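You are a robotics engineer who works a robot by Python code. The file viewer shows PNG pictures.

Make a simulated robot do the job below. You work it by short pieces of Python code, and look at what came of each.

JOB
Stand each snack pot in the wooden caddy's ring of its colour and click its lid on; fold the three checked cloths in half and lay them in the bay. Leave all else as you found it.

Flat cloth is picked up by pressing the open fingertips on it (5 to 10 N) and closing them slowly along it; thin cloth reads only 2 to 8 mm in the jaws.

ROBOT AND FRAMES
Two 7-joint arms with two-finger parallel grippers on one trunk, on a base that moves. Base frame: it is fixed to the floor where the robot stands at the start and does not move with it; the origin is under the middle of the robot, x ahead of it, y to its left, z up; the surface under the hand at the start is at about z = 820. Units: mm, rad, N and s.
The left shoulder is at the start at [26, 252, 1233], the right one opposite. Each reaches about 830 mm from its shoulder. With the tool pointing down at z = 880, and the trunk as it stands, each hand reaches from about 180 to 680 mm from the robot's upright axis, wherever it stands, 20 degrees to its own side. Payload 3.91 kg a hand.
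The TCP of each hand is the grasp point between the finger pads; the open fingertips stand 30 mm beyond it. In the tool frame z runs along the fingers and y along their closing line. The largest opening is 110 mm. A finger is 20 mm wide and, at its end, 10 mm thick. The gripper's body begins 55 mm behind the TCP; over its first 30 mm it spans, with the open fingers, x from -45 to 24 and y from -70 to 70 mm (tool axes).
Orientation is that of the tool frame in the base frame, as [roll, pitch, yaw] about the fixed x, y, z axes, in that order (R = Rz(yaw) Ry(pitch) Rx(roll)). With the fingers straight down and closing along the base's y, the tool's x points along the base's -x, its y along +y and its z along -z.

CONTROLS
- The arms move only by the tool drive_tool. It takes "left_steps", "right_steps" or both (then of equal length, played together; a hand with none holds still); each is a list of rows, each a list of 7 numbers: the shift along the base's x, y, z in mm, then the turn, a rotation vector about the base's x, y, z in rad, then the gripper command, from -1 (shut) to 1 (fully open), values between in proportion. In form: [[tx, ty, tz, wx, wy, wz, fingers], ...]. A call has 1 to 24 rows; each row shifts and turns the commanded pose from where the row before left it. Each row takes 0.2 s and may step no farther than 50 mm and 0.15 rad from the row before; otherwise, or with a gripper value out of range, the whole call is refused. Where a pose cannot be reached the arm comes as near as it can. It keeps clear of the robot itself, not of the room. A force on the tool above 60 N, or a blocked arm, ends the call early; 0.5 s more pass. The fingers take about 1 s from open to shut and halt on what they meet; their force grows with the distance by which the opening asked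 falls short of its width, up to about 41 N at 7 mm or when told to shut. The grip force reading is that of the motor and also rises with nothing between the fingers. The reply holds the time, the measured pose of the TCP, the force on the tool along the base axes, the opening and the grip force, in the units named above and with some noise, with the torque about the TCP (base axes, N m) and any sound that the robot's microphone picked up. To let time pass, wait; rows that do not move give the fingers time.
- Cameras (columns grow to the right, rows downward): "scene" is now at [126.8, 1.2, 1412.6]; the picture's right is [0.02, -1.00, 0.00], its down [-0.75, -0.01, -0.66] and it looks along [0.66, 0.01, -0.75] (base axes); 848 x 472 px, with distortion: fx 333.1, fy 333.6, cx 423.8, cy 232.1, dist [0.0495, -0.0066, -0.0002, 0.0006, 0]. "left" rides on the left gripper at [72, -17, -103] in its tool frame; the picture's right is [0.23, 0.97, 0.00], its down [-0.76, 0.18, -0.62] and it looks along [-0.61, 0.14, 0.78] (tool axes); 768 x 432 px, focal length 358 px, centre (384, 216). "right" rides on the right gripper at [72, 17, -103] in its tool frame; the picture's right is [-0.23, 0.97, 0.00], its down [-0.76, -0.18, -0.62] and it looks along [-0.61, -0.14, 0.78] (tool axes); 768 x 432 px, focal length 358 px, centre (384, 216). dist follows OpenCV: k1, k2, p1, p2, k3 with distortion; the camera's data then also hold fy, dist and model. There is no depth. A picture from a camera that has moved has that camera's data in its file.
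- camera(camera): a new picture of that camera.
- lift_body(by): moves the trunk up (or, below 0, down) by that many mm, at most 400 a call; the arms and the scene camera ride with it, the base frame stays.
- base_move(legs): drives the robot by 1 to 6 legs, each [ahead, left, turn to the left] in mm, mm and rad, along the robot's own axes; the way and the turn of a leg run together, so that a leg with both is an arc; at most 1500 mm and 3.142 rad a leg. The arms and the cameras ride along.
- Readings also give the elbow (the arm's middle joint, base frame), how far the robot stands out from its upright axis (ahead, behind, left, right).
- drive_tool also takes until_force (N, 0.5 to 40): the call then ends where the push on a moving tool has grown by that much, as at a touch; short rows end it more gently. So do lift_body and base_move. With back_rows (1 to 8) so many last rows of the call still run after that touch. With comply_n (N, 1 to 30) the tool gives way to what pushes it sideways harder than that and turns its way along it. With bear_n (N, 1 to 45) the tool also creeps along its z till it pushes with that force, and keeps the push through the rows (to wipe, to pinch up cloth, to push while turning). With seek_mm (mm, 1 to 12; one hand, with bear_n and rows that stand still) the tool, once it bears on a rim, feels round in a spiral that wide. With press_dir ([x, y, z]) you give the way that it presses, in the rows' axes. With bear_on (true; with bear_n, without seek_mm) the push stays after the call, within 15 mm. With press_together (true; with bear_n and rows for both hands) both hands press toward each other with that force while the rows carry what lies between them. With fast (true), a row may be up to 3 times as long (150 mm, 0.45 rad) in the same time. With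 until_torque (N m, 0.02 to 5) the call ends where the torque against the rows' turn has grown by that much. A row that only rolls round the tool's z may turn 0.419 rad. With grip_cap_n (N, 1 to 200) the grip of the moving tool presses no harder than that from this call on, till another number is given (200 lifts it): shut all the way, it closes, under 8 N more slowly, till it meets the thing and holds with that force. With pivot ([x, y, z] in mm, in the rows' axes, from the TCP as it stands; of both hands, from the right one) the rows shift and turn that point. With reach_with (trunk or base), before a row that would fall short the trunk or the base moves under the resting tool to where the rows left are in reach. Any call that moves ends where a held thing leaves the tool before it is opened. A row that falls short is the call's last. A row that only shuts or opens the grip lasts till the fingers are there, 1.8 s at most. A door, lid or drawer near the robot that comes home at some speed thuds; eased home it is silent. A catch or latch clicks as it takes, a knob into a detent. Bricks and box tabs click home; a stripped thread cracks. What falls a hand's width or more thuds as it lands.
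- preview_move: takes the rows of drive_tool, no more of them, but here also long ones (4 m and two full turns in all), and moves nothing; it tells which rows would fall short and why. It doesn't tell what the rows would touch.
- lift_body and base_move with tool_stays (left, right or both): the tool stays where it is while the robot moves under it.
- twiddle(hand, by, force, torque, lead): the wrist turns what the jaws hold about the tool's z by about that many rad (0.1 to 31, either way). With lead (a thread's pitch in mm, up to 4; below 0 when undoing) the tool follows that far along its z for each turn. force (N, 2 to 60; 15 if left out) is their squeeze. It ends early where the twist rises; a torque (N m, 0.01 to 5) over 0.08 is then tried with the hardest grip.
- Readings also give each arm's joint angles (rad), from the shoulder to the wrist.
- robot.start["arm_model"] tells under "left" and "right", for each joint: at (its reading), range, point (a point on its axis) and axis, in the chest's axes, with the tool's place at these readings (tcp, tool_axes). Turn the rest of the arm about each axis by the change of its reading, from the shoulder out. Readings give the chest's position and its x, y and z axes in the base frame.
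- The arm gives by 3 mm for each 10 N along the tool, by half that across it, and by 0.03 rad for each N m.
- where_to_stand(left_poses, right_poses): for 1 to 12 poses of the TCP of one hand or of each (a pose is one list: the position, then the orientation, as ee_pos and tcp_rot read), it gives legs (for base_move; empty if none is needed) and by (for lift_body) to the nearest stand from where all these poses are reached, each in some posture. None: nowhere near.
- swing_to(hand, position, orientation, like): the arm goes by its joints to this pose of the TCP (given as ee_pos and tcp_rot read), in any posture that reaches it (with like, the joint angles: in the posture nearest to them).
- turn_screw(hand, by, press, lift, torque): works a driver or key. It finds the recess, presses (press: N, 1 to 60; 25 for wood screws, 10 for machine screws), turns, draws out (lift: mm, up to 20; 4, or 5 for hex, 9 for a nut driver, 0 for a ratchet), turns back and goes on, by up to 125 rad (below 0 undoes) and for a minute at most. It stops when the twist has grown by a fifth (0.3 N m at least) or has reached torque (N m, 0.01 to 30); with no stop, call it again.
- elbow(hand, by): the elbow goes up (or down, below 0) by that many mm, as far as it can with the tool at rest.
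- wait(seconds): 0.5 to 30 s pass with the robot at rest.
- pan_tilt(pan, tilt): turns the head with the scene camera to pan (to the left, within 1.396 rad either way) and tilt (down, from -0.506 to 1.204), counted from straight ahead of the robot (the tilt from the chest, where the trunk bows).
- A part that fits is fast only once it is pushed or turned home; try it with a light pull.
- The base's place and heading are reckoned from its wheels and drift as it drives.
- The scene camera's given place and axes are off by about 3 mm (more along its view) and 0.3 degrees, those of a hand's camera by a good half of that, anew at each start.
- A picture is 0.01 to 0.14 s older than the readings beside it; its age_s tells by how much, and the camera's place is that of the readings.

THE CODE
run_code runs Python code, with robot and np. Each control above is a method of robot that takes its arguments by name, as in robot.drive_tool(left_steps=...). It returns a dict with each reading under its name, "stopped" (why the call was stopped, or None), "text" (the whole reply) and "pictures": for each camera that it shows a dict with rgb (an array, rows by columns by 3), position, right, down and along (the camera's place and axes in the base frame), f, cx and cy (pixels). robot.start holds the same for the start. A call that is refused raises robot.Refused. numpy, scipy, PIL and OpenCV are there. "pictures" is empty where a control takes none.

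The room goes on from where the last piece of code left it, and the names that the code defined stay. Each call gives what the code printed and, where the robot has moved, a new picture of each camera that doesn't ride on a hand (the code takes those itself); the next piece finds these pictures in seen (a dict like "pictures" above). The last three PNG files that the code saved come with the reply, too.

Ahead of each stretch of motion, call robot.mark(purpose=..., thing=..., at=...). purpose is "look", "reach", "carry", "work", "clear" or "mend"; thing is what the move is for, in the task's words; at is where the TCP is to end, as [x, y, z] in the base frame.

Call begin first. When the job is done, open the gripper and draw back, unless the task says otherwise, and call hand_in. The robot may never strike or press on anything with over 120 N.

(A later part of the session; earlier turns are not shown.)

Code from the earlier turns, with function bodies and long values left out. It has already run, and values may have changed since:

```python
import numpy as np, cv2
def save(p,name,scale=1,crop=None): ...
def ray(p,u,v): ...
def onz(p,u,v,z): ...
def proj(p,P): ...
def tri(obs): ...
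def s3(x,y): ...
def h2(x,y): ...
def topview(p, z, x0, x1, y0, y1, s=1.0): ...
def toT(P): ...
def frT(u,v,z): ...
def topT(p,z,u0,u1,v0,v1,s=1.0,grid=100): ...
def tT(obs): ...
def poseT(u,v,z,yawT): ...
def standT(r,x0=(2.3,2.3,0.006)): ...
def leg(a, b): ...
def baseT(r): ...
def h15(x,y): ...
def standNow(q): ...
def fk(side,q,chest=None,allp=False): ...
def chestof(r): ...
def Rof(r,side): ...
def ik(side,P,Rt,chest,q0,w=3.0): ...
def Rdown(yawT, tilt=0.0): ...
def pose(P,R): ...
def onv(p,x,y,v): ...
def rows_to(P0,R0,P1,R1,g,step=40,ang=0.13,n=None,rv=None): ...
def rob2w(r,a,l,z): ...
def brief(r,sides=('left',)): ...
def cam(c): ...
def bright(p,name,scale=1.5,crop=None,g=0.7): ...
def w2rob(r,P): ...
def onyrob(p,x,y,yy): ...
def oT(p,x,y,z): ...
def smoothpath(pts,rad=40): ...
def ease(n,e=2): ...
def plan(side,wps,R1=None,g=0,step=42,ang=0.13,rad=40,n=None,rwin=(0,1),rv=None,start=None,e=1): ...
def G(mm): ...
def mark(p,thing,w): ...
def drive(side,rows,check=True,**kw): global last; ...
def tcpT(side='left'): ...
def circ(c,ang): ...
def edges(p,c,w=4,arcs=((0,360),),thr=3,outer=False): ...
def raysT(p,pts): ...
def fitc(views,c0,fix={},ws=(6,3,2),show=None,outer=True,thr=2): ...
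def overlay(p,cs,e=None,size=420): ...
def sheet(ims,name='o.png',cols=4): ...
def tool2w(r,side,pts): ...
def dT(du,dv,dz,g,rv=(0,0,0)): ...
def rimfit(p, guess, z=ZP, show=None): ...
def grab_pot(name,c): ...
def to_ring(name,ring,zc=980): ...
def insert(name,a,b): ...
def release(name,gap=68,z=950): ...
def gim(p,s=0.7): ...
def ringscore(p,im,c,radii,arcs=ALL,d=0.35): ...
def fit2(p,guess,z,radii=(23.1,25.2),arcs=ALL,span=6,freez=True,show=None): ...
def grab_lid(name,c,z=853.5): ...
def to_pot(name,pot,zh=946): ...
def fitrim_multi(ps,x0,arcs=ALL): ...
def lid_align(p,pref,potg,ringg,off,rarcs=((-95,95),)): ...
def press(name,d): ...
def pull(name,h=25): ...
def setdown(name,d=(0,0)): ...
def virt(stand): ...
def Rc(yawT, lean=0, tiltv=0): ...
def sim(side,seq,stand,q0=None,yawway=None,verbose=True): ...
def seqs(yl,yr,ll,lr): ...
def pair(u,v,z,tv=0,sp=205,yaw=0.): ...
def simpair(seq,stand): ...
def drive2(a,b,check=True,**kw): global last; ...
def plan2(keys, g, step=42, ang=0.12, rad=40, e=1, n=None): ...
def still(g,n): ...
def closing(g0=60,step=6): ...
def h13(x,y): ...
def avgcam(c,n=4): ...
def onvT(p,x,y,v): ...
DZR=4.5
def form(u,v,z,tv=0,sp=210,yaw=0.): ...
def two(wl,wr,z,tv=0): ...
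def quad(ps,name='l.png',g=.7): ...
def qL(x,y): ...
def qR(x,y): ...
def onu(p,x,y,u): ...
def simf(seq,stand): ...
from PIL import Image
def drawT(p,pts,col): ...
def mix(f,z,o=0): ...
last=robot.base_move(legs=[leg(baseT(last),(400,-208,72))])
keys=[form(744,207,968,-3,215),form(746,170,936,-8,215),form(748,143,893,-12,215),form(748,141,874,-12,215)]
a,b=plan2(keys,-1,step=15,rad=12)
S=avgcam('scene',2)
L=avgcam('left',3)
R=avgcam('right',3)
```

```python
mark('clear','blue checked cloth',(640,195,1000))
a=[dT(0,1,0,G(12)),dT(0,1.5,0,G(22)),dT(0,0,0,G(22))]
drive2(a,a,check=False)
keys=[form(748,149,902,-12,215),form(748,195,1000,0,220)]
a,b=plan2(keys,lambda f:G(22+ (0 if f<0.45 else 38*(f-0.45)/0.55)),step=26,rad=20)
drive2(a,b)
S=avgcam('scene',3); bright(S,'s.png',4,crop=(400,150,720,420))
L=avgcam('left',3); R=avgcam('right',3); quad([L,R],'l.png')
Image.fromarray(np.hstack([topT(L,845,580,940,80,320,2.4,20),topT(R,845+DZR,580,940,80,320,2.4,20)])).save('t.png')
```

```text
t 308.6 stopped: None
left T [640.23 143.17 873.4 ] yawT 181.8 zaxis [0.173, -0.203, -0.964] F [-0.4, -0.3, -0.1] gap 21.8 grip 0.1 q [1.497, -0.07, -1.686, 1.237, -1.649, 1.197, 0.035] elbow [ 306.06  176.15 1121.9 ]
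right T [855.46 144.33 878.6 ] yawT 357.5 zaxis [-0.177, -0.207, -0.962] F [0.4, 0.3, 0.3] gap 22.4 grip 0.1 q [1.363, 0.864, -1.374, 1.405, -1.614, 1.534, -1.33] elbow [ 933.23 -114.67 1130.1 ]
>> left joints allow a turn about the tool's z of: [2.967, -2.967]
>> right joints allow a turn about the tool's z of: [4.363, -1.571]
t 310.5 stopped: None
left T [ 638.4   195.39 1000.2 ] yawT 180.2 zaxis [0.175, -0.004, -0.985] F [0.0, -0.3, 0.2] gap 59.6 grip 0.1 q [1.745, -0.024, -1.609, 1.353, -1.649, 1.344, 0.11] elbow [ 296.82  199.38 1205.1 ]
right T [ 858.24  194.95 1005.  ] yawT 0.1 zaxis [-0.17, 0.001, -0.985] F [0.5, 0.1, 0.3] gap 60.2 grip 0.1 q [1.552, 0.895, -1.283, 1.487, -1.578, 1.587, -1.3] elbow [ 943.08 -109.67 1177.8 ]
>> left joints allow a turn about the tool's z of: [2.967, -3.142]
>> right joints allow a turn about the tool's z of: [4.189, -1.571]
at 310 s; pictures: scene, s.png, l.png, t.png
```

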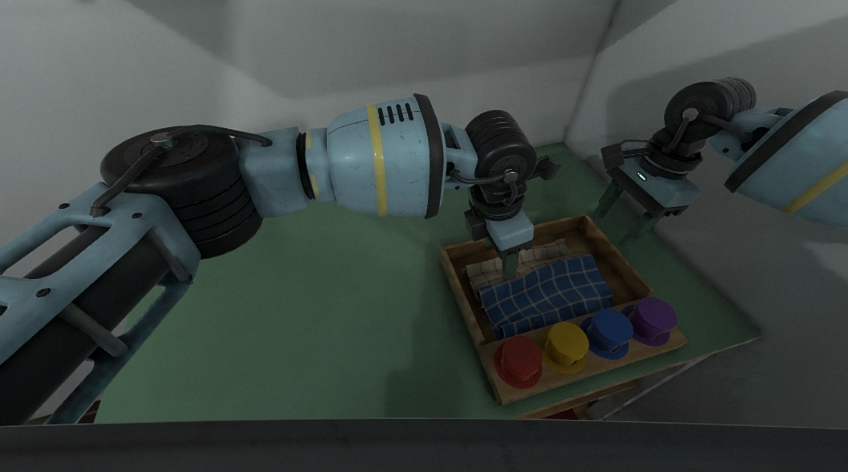

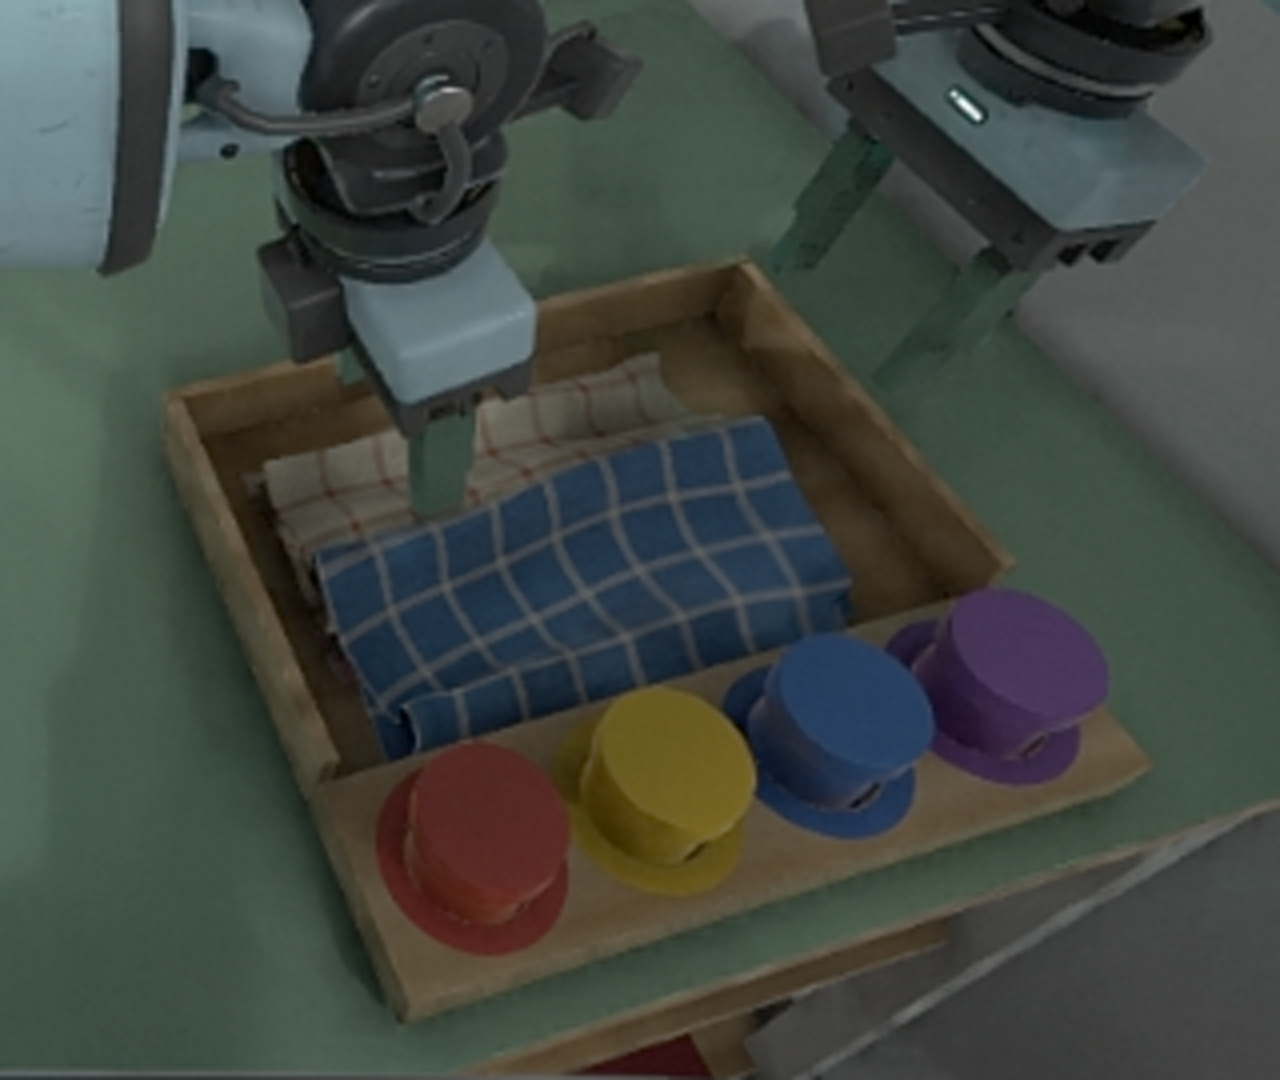

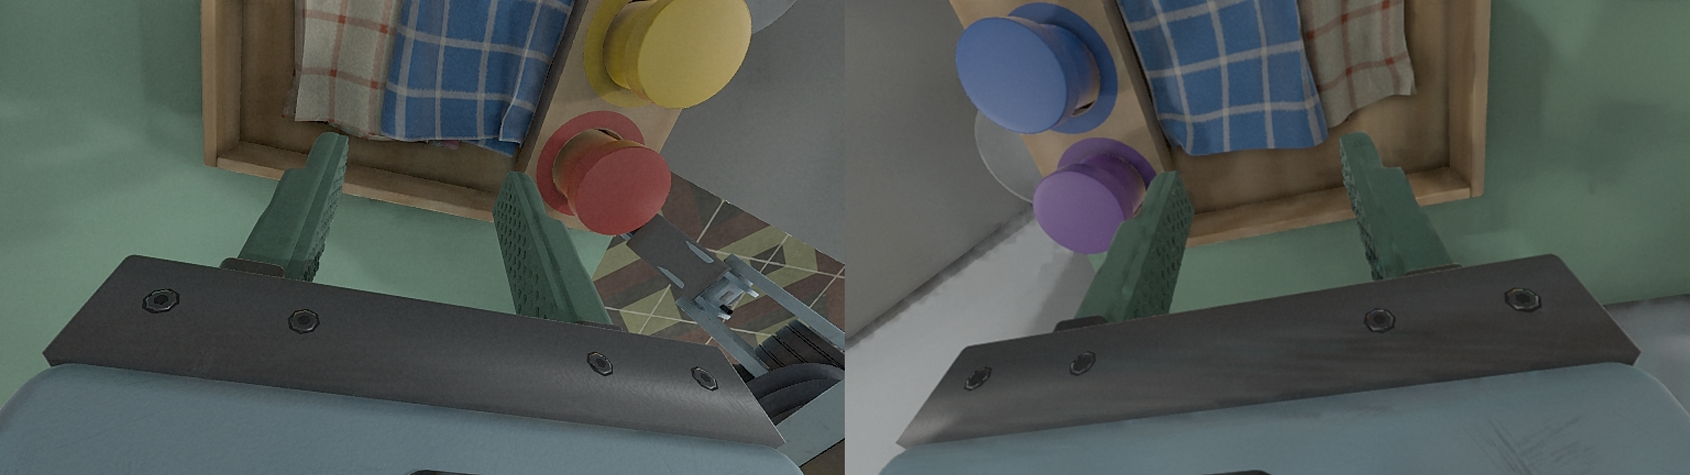

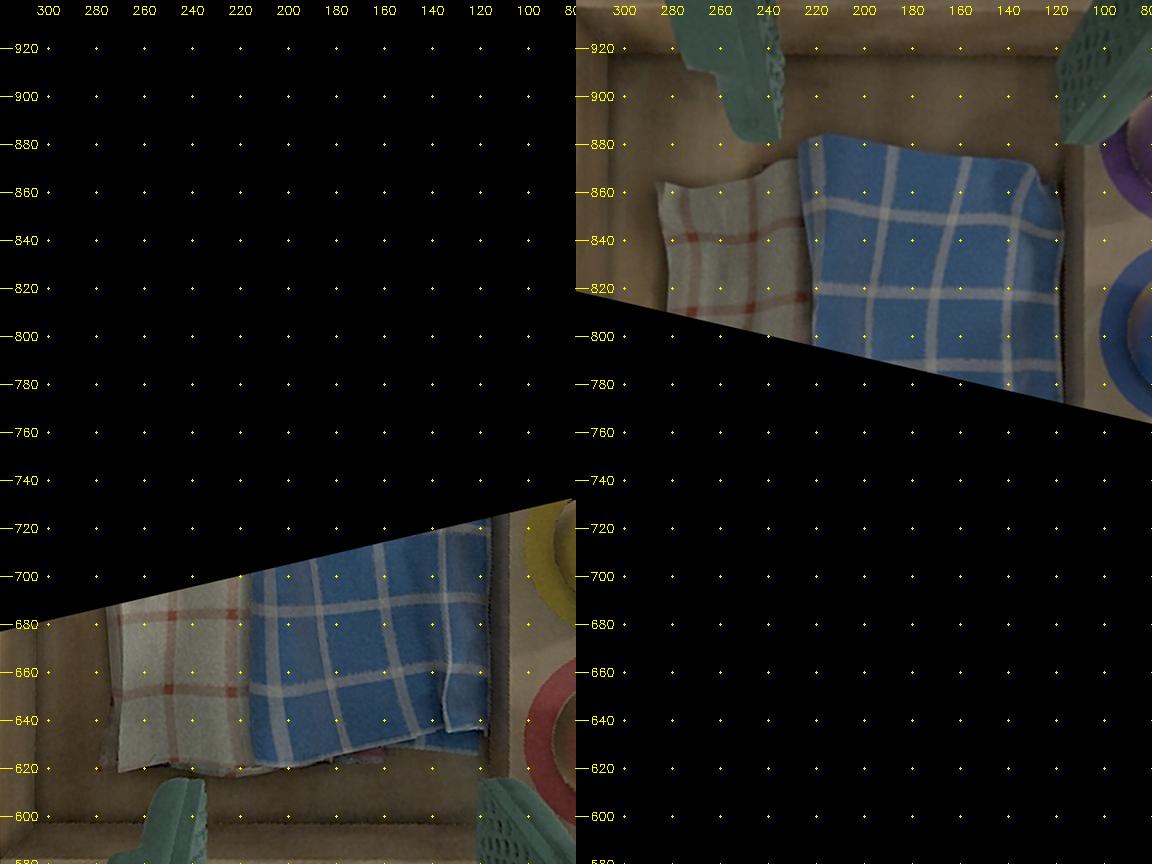

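```python
keys=[form(650,180,1050,0,250,-5),form(470,150,1060,0,300,-12)]
simf(keys,baseT(last))
a,b=plan2(keys,lambda f:G(min(110,60+100*f)),step=44,rad=50); print(len(a),robot.preview_move(left_steps=a,right_steps=b)['text'])
```

```text
l (np.float64(525.4756627385318), np.float64(190.89446784345728), 1050) [1.82, 0.32, -1.56, 1.8, -1.59, 1.41, 0.12] err 0.0 elbow [ 186.  227. 1233.]
l (np.float64(323.2778598899291), np.float64(181.1867536226639), 1060) [1.83, 0.96, -1.52, 2.29, -1.5, 1.44, -0.16] err 0.0 elbow [ -17.  174. 1234.]
r (np.float64(774.5243372614682), np.float64(169.10553215654272), 1054.5) [1.61, 0.89, -1.25, 1.78, -1.53, 1.64, -0.9] err 0.0 elbow [ 944. -106. 1192.]
r (np.float64(616.7221401100709), np.float64(118.8132463773361), 1064.5) [1.63, 0.68, -1.29, 2.12, -1.57, 1.62, -0.24] err 0.0 elbow [ 906.  -47. 1187.]
every row is in reach
9 every row is in reach
at 310 s; pictures: scene
```

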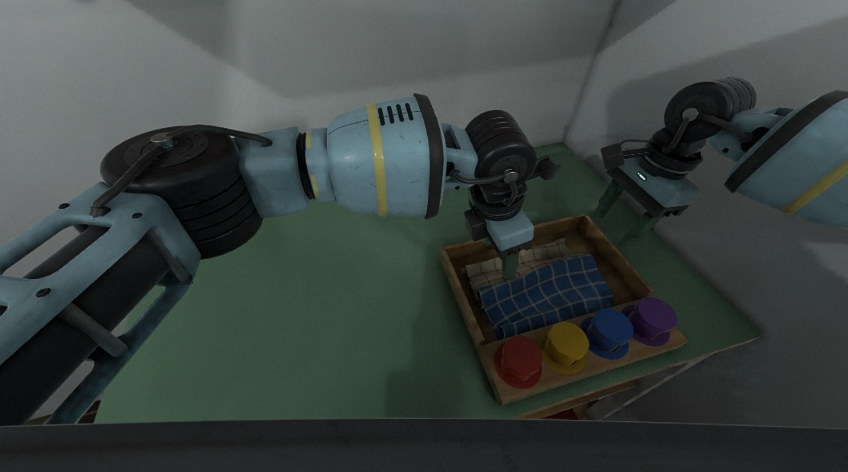

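```python
kL=form(560,175,1085,0,220)[0]; kR=form(725,165,1115,0,220)[1]
mark('clear','wooden caddy',kL[0])
a,b=plan2([(kL,kR)],lambda f:G(min(110,60+80*f)),step=42)
drive2(a,b)
S=avgcam('scene',5); bright(S,'s.png',4,crop=(400,170,720,430),g=.6); bright(S,'t.png',1.7)
L=avgcam('left',3); R=avgcam('right',3); quad([L,R],'l.png')
```

```text
t 312.1 stopped: None
left T [ 449.69  174.11 1085.3 ] yawT 179.7 zaxis [0.175, 0.003, -0.985] F [0.2, -0.2, -0.2] gap 109.8 grip 0.1 q [1.888, 0.539, -1.513, 2.068, -1.524, 1.454, 0.255] elbow [ 112.22  222.67 1253.  ]
right T [ 835.38  164.76 1119.  ] yawT 0.1 zaxis [-0.172, -0.006, -0.985] F [1.0, 0.3, -0.1] gap 110.0 grip 0.1 q [1.712, 0.942, -1.192, 1.646, -1.449, 1.801, -1.14] elbow [ 951.5  -117.84 1218.2 ]
>> left joints allow a turn about the tool's z of: [3.142, -2.793]
>> right joints allow a turn about the tool's z of: [4.189, -1.745]
at 312 s; pictures: scene, s.png, t.png, l.png
```

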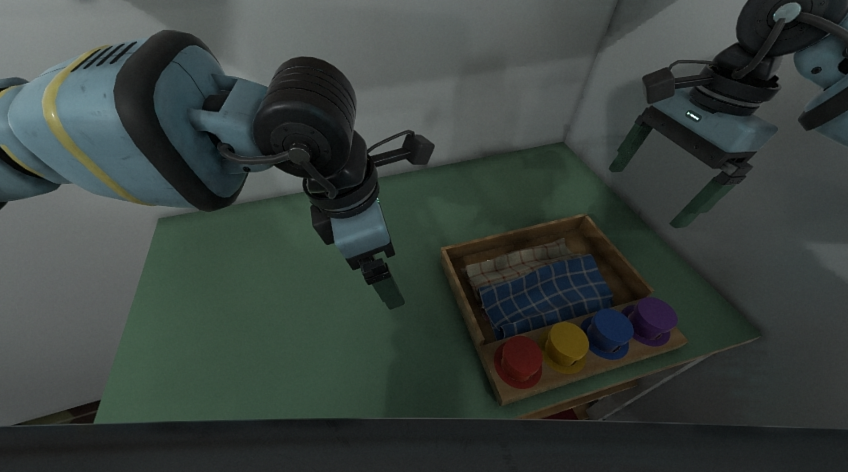

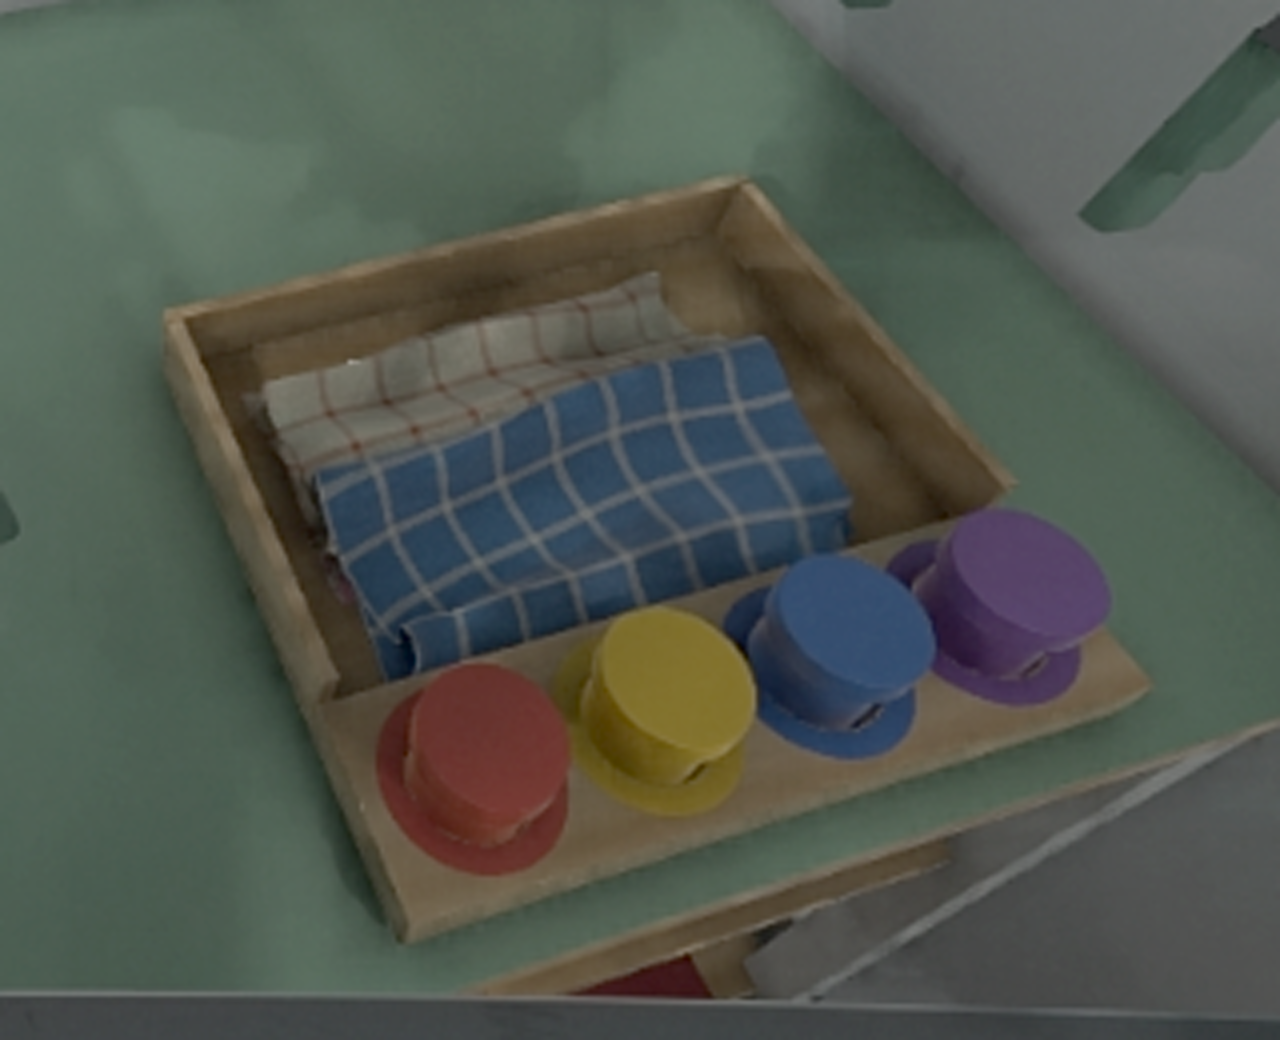

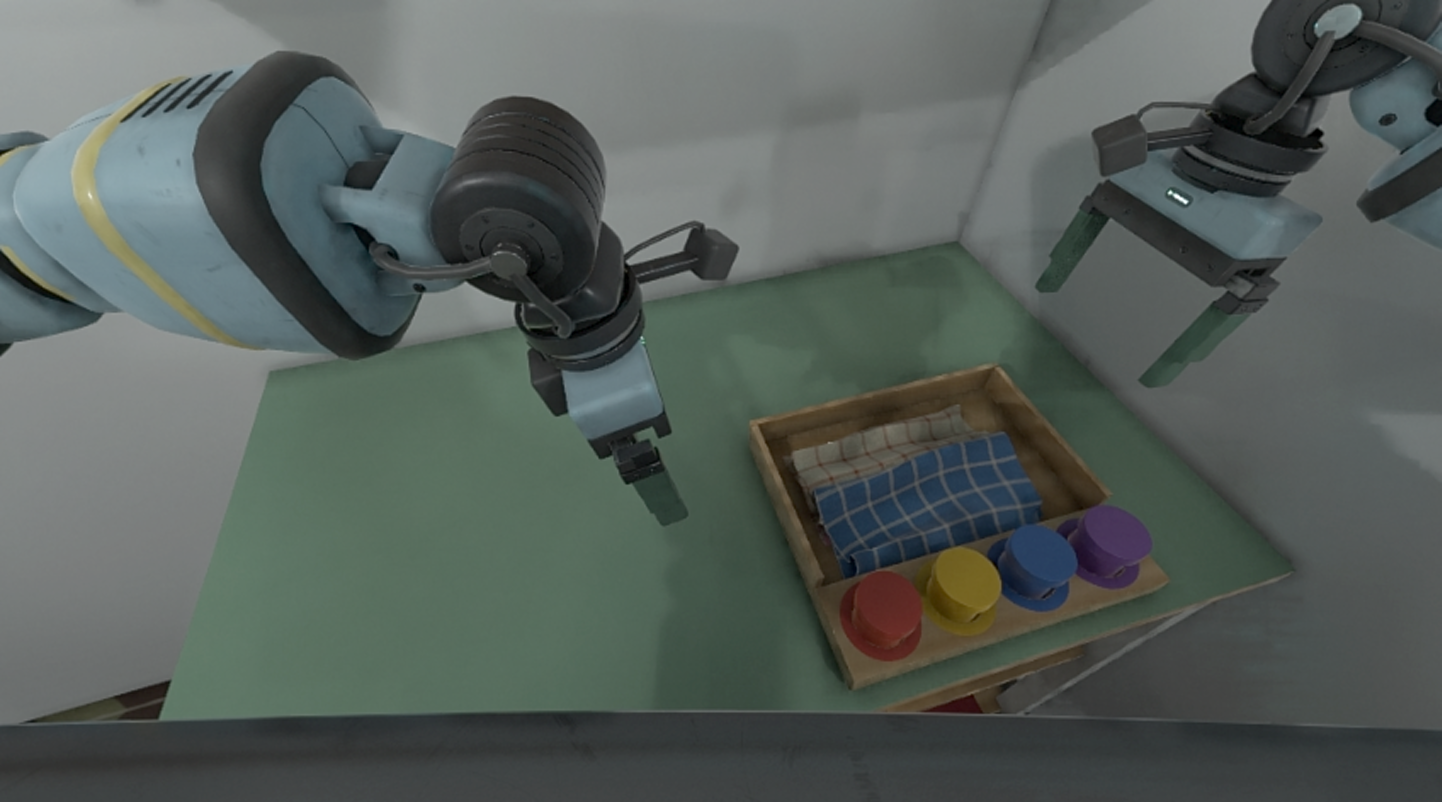

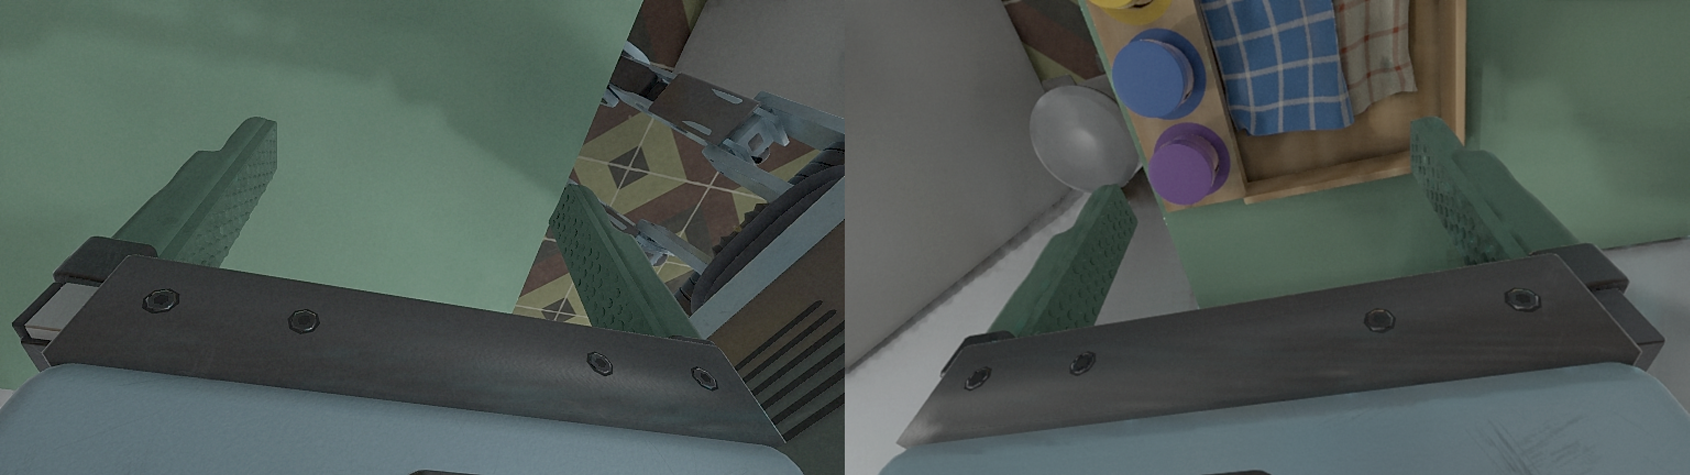

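Request:
hand_in()

```text
Handed in.
```

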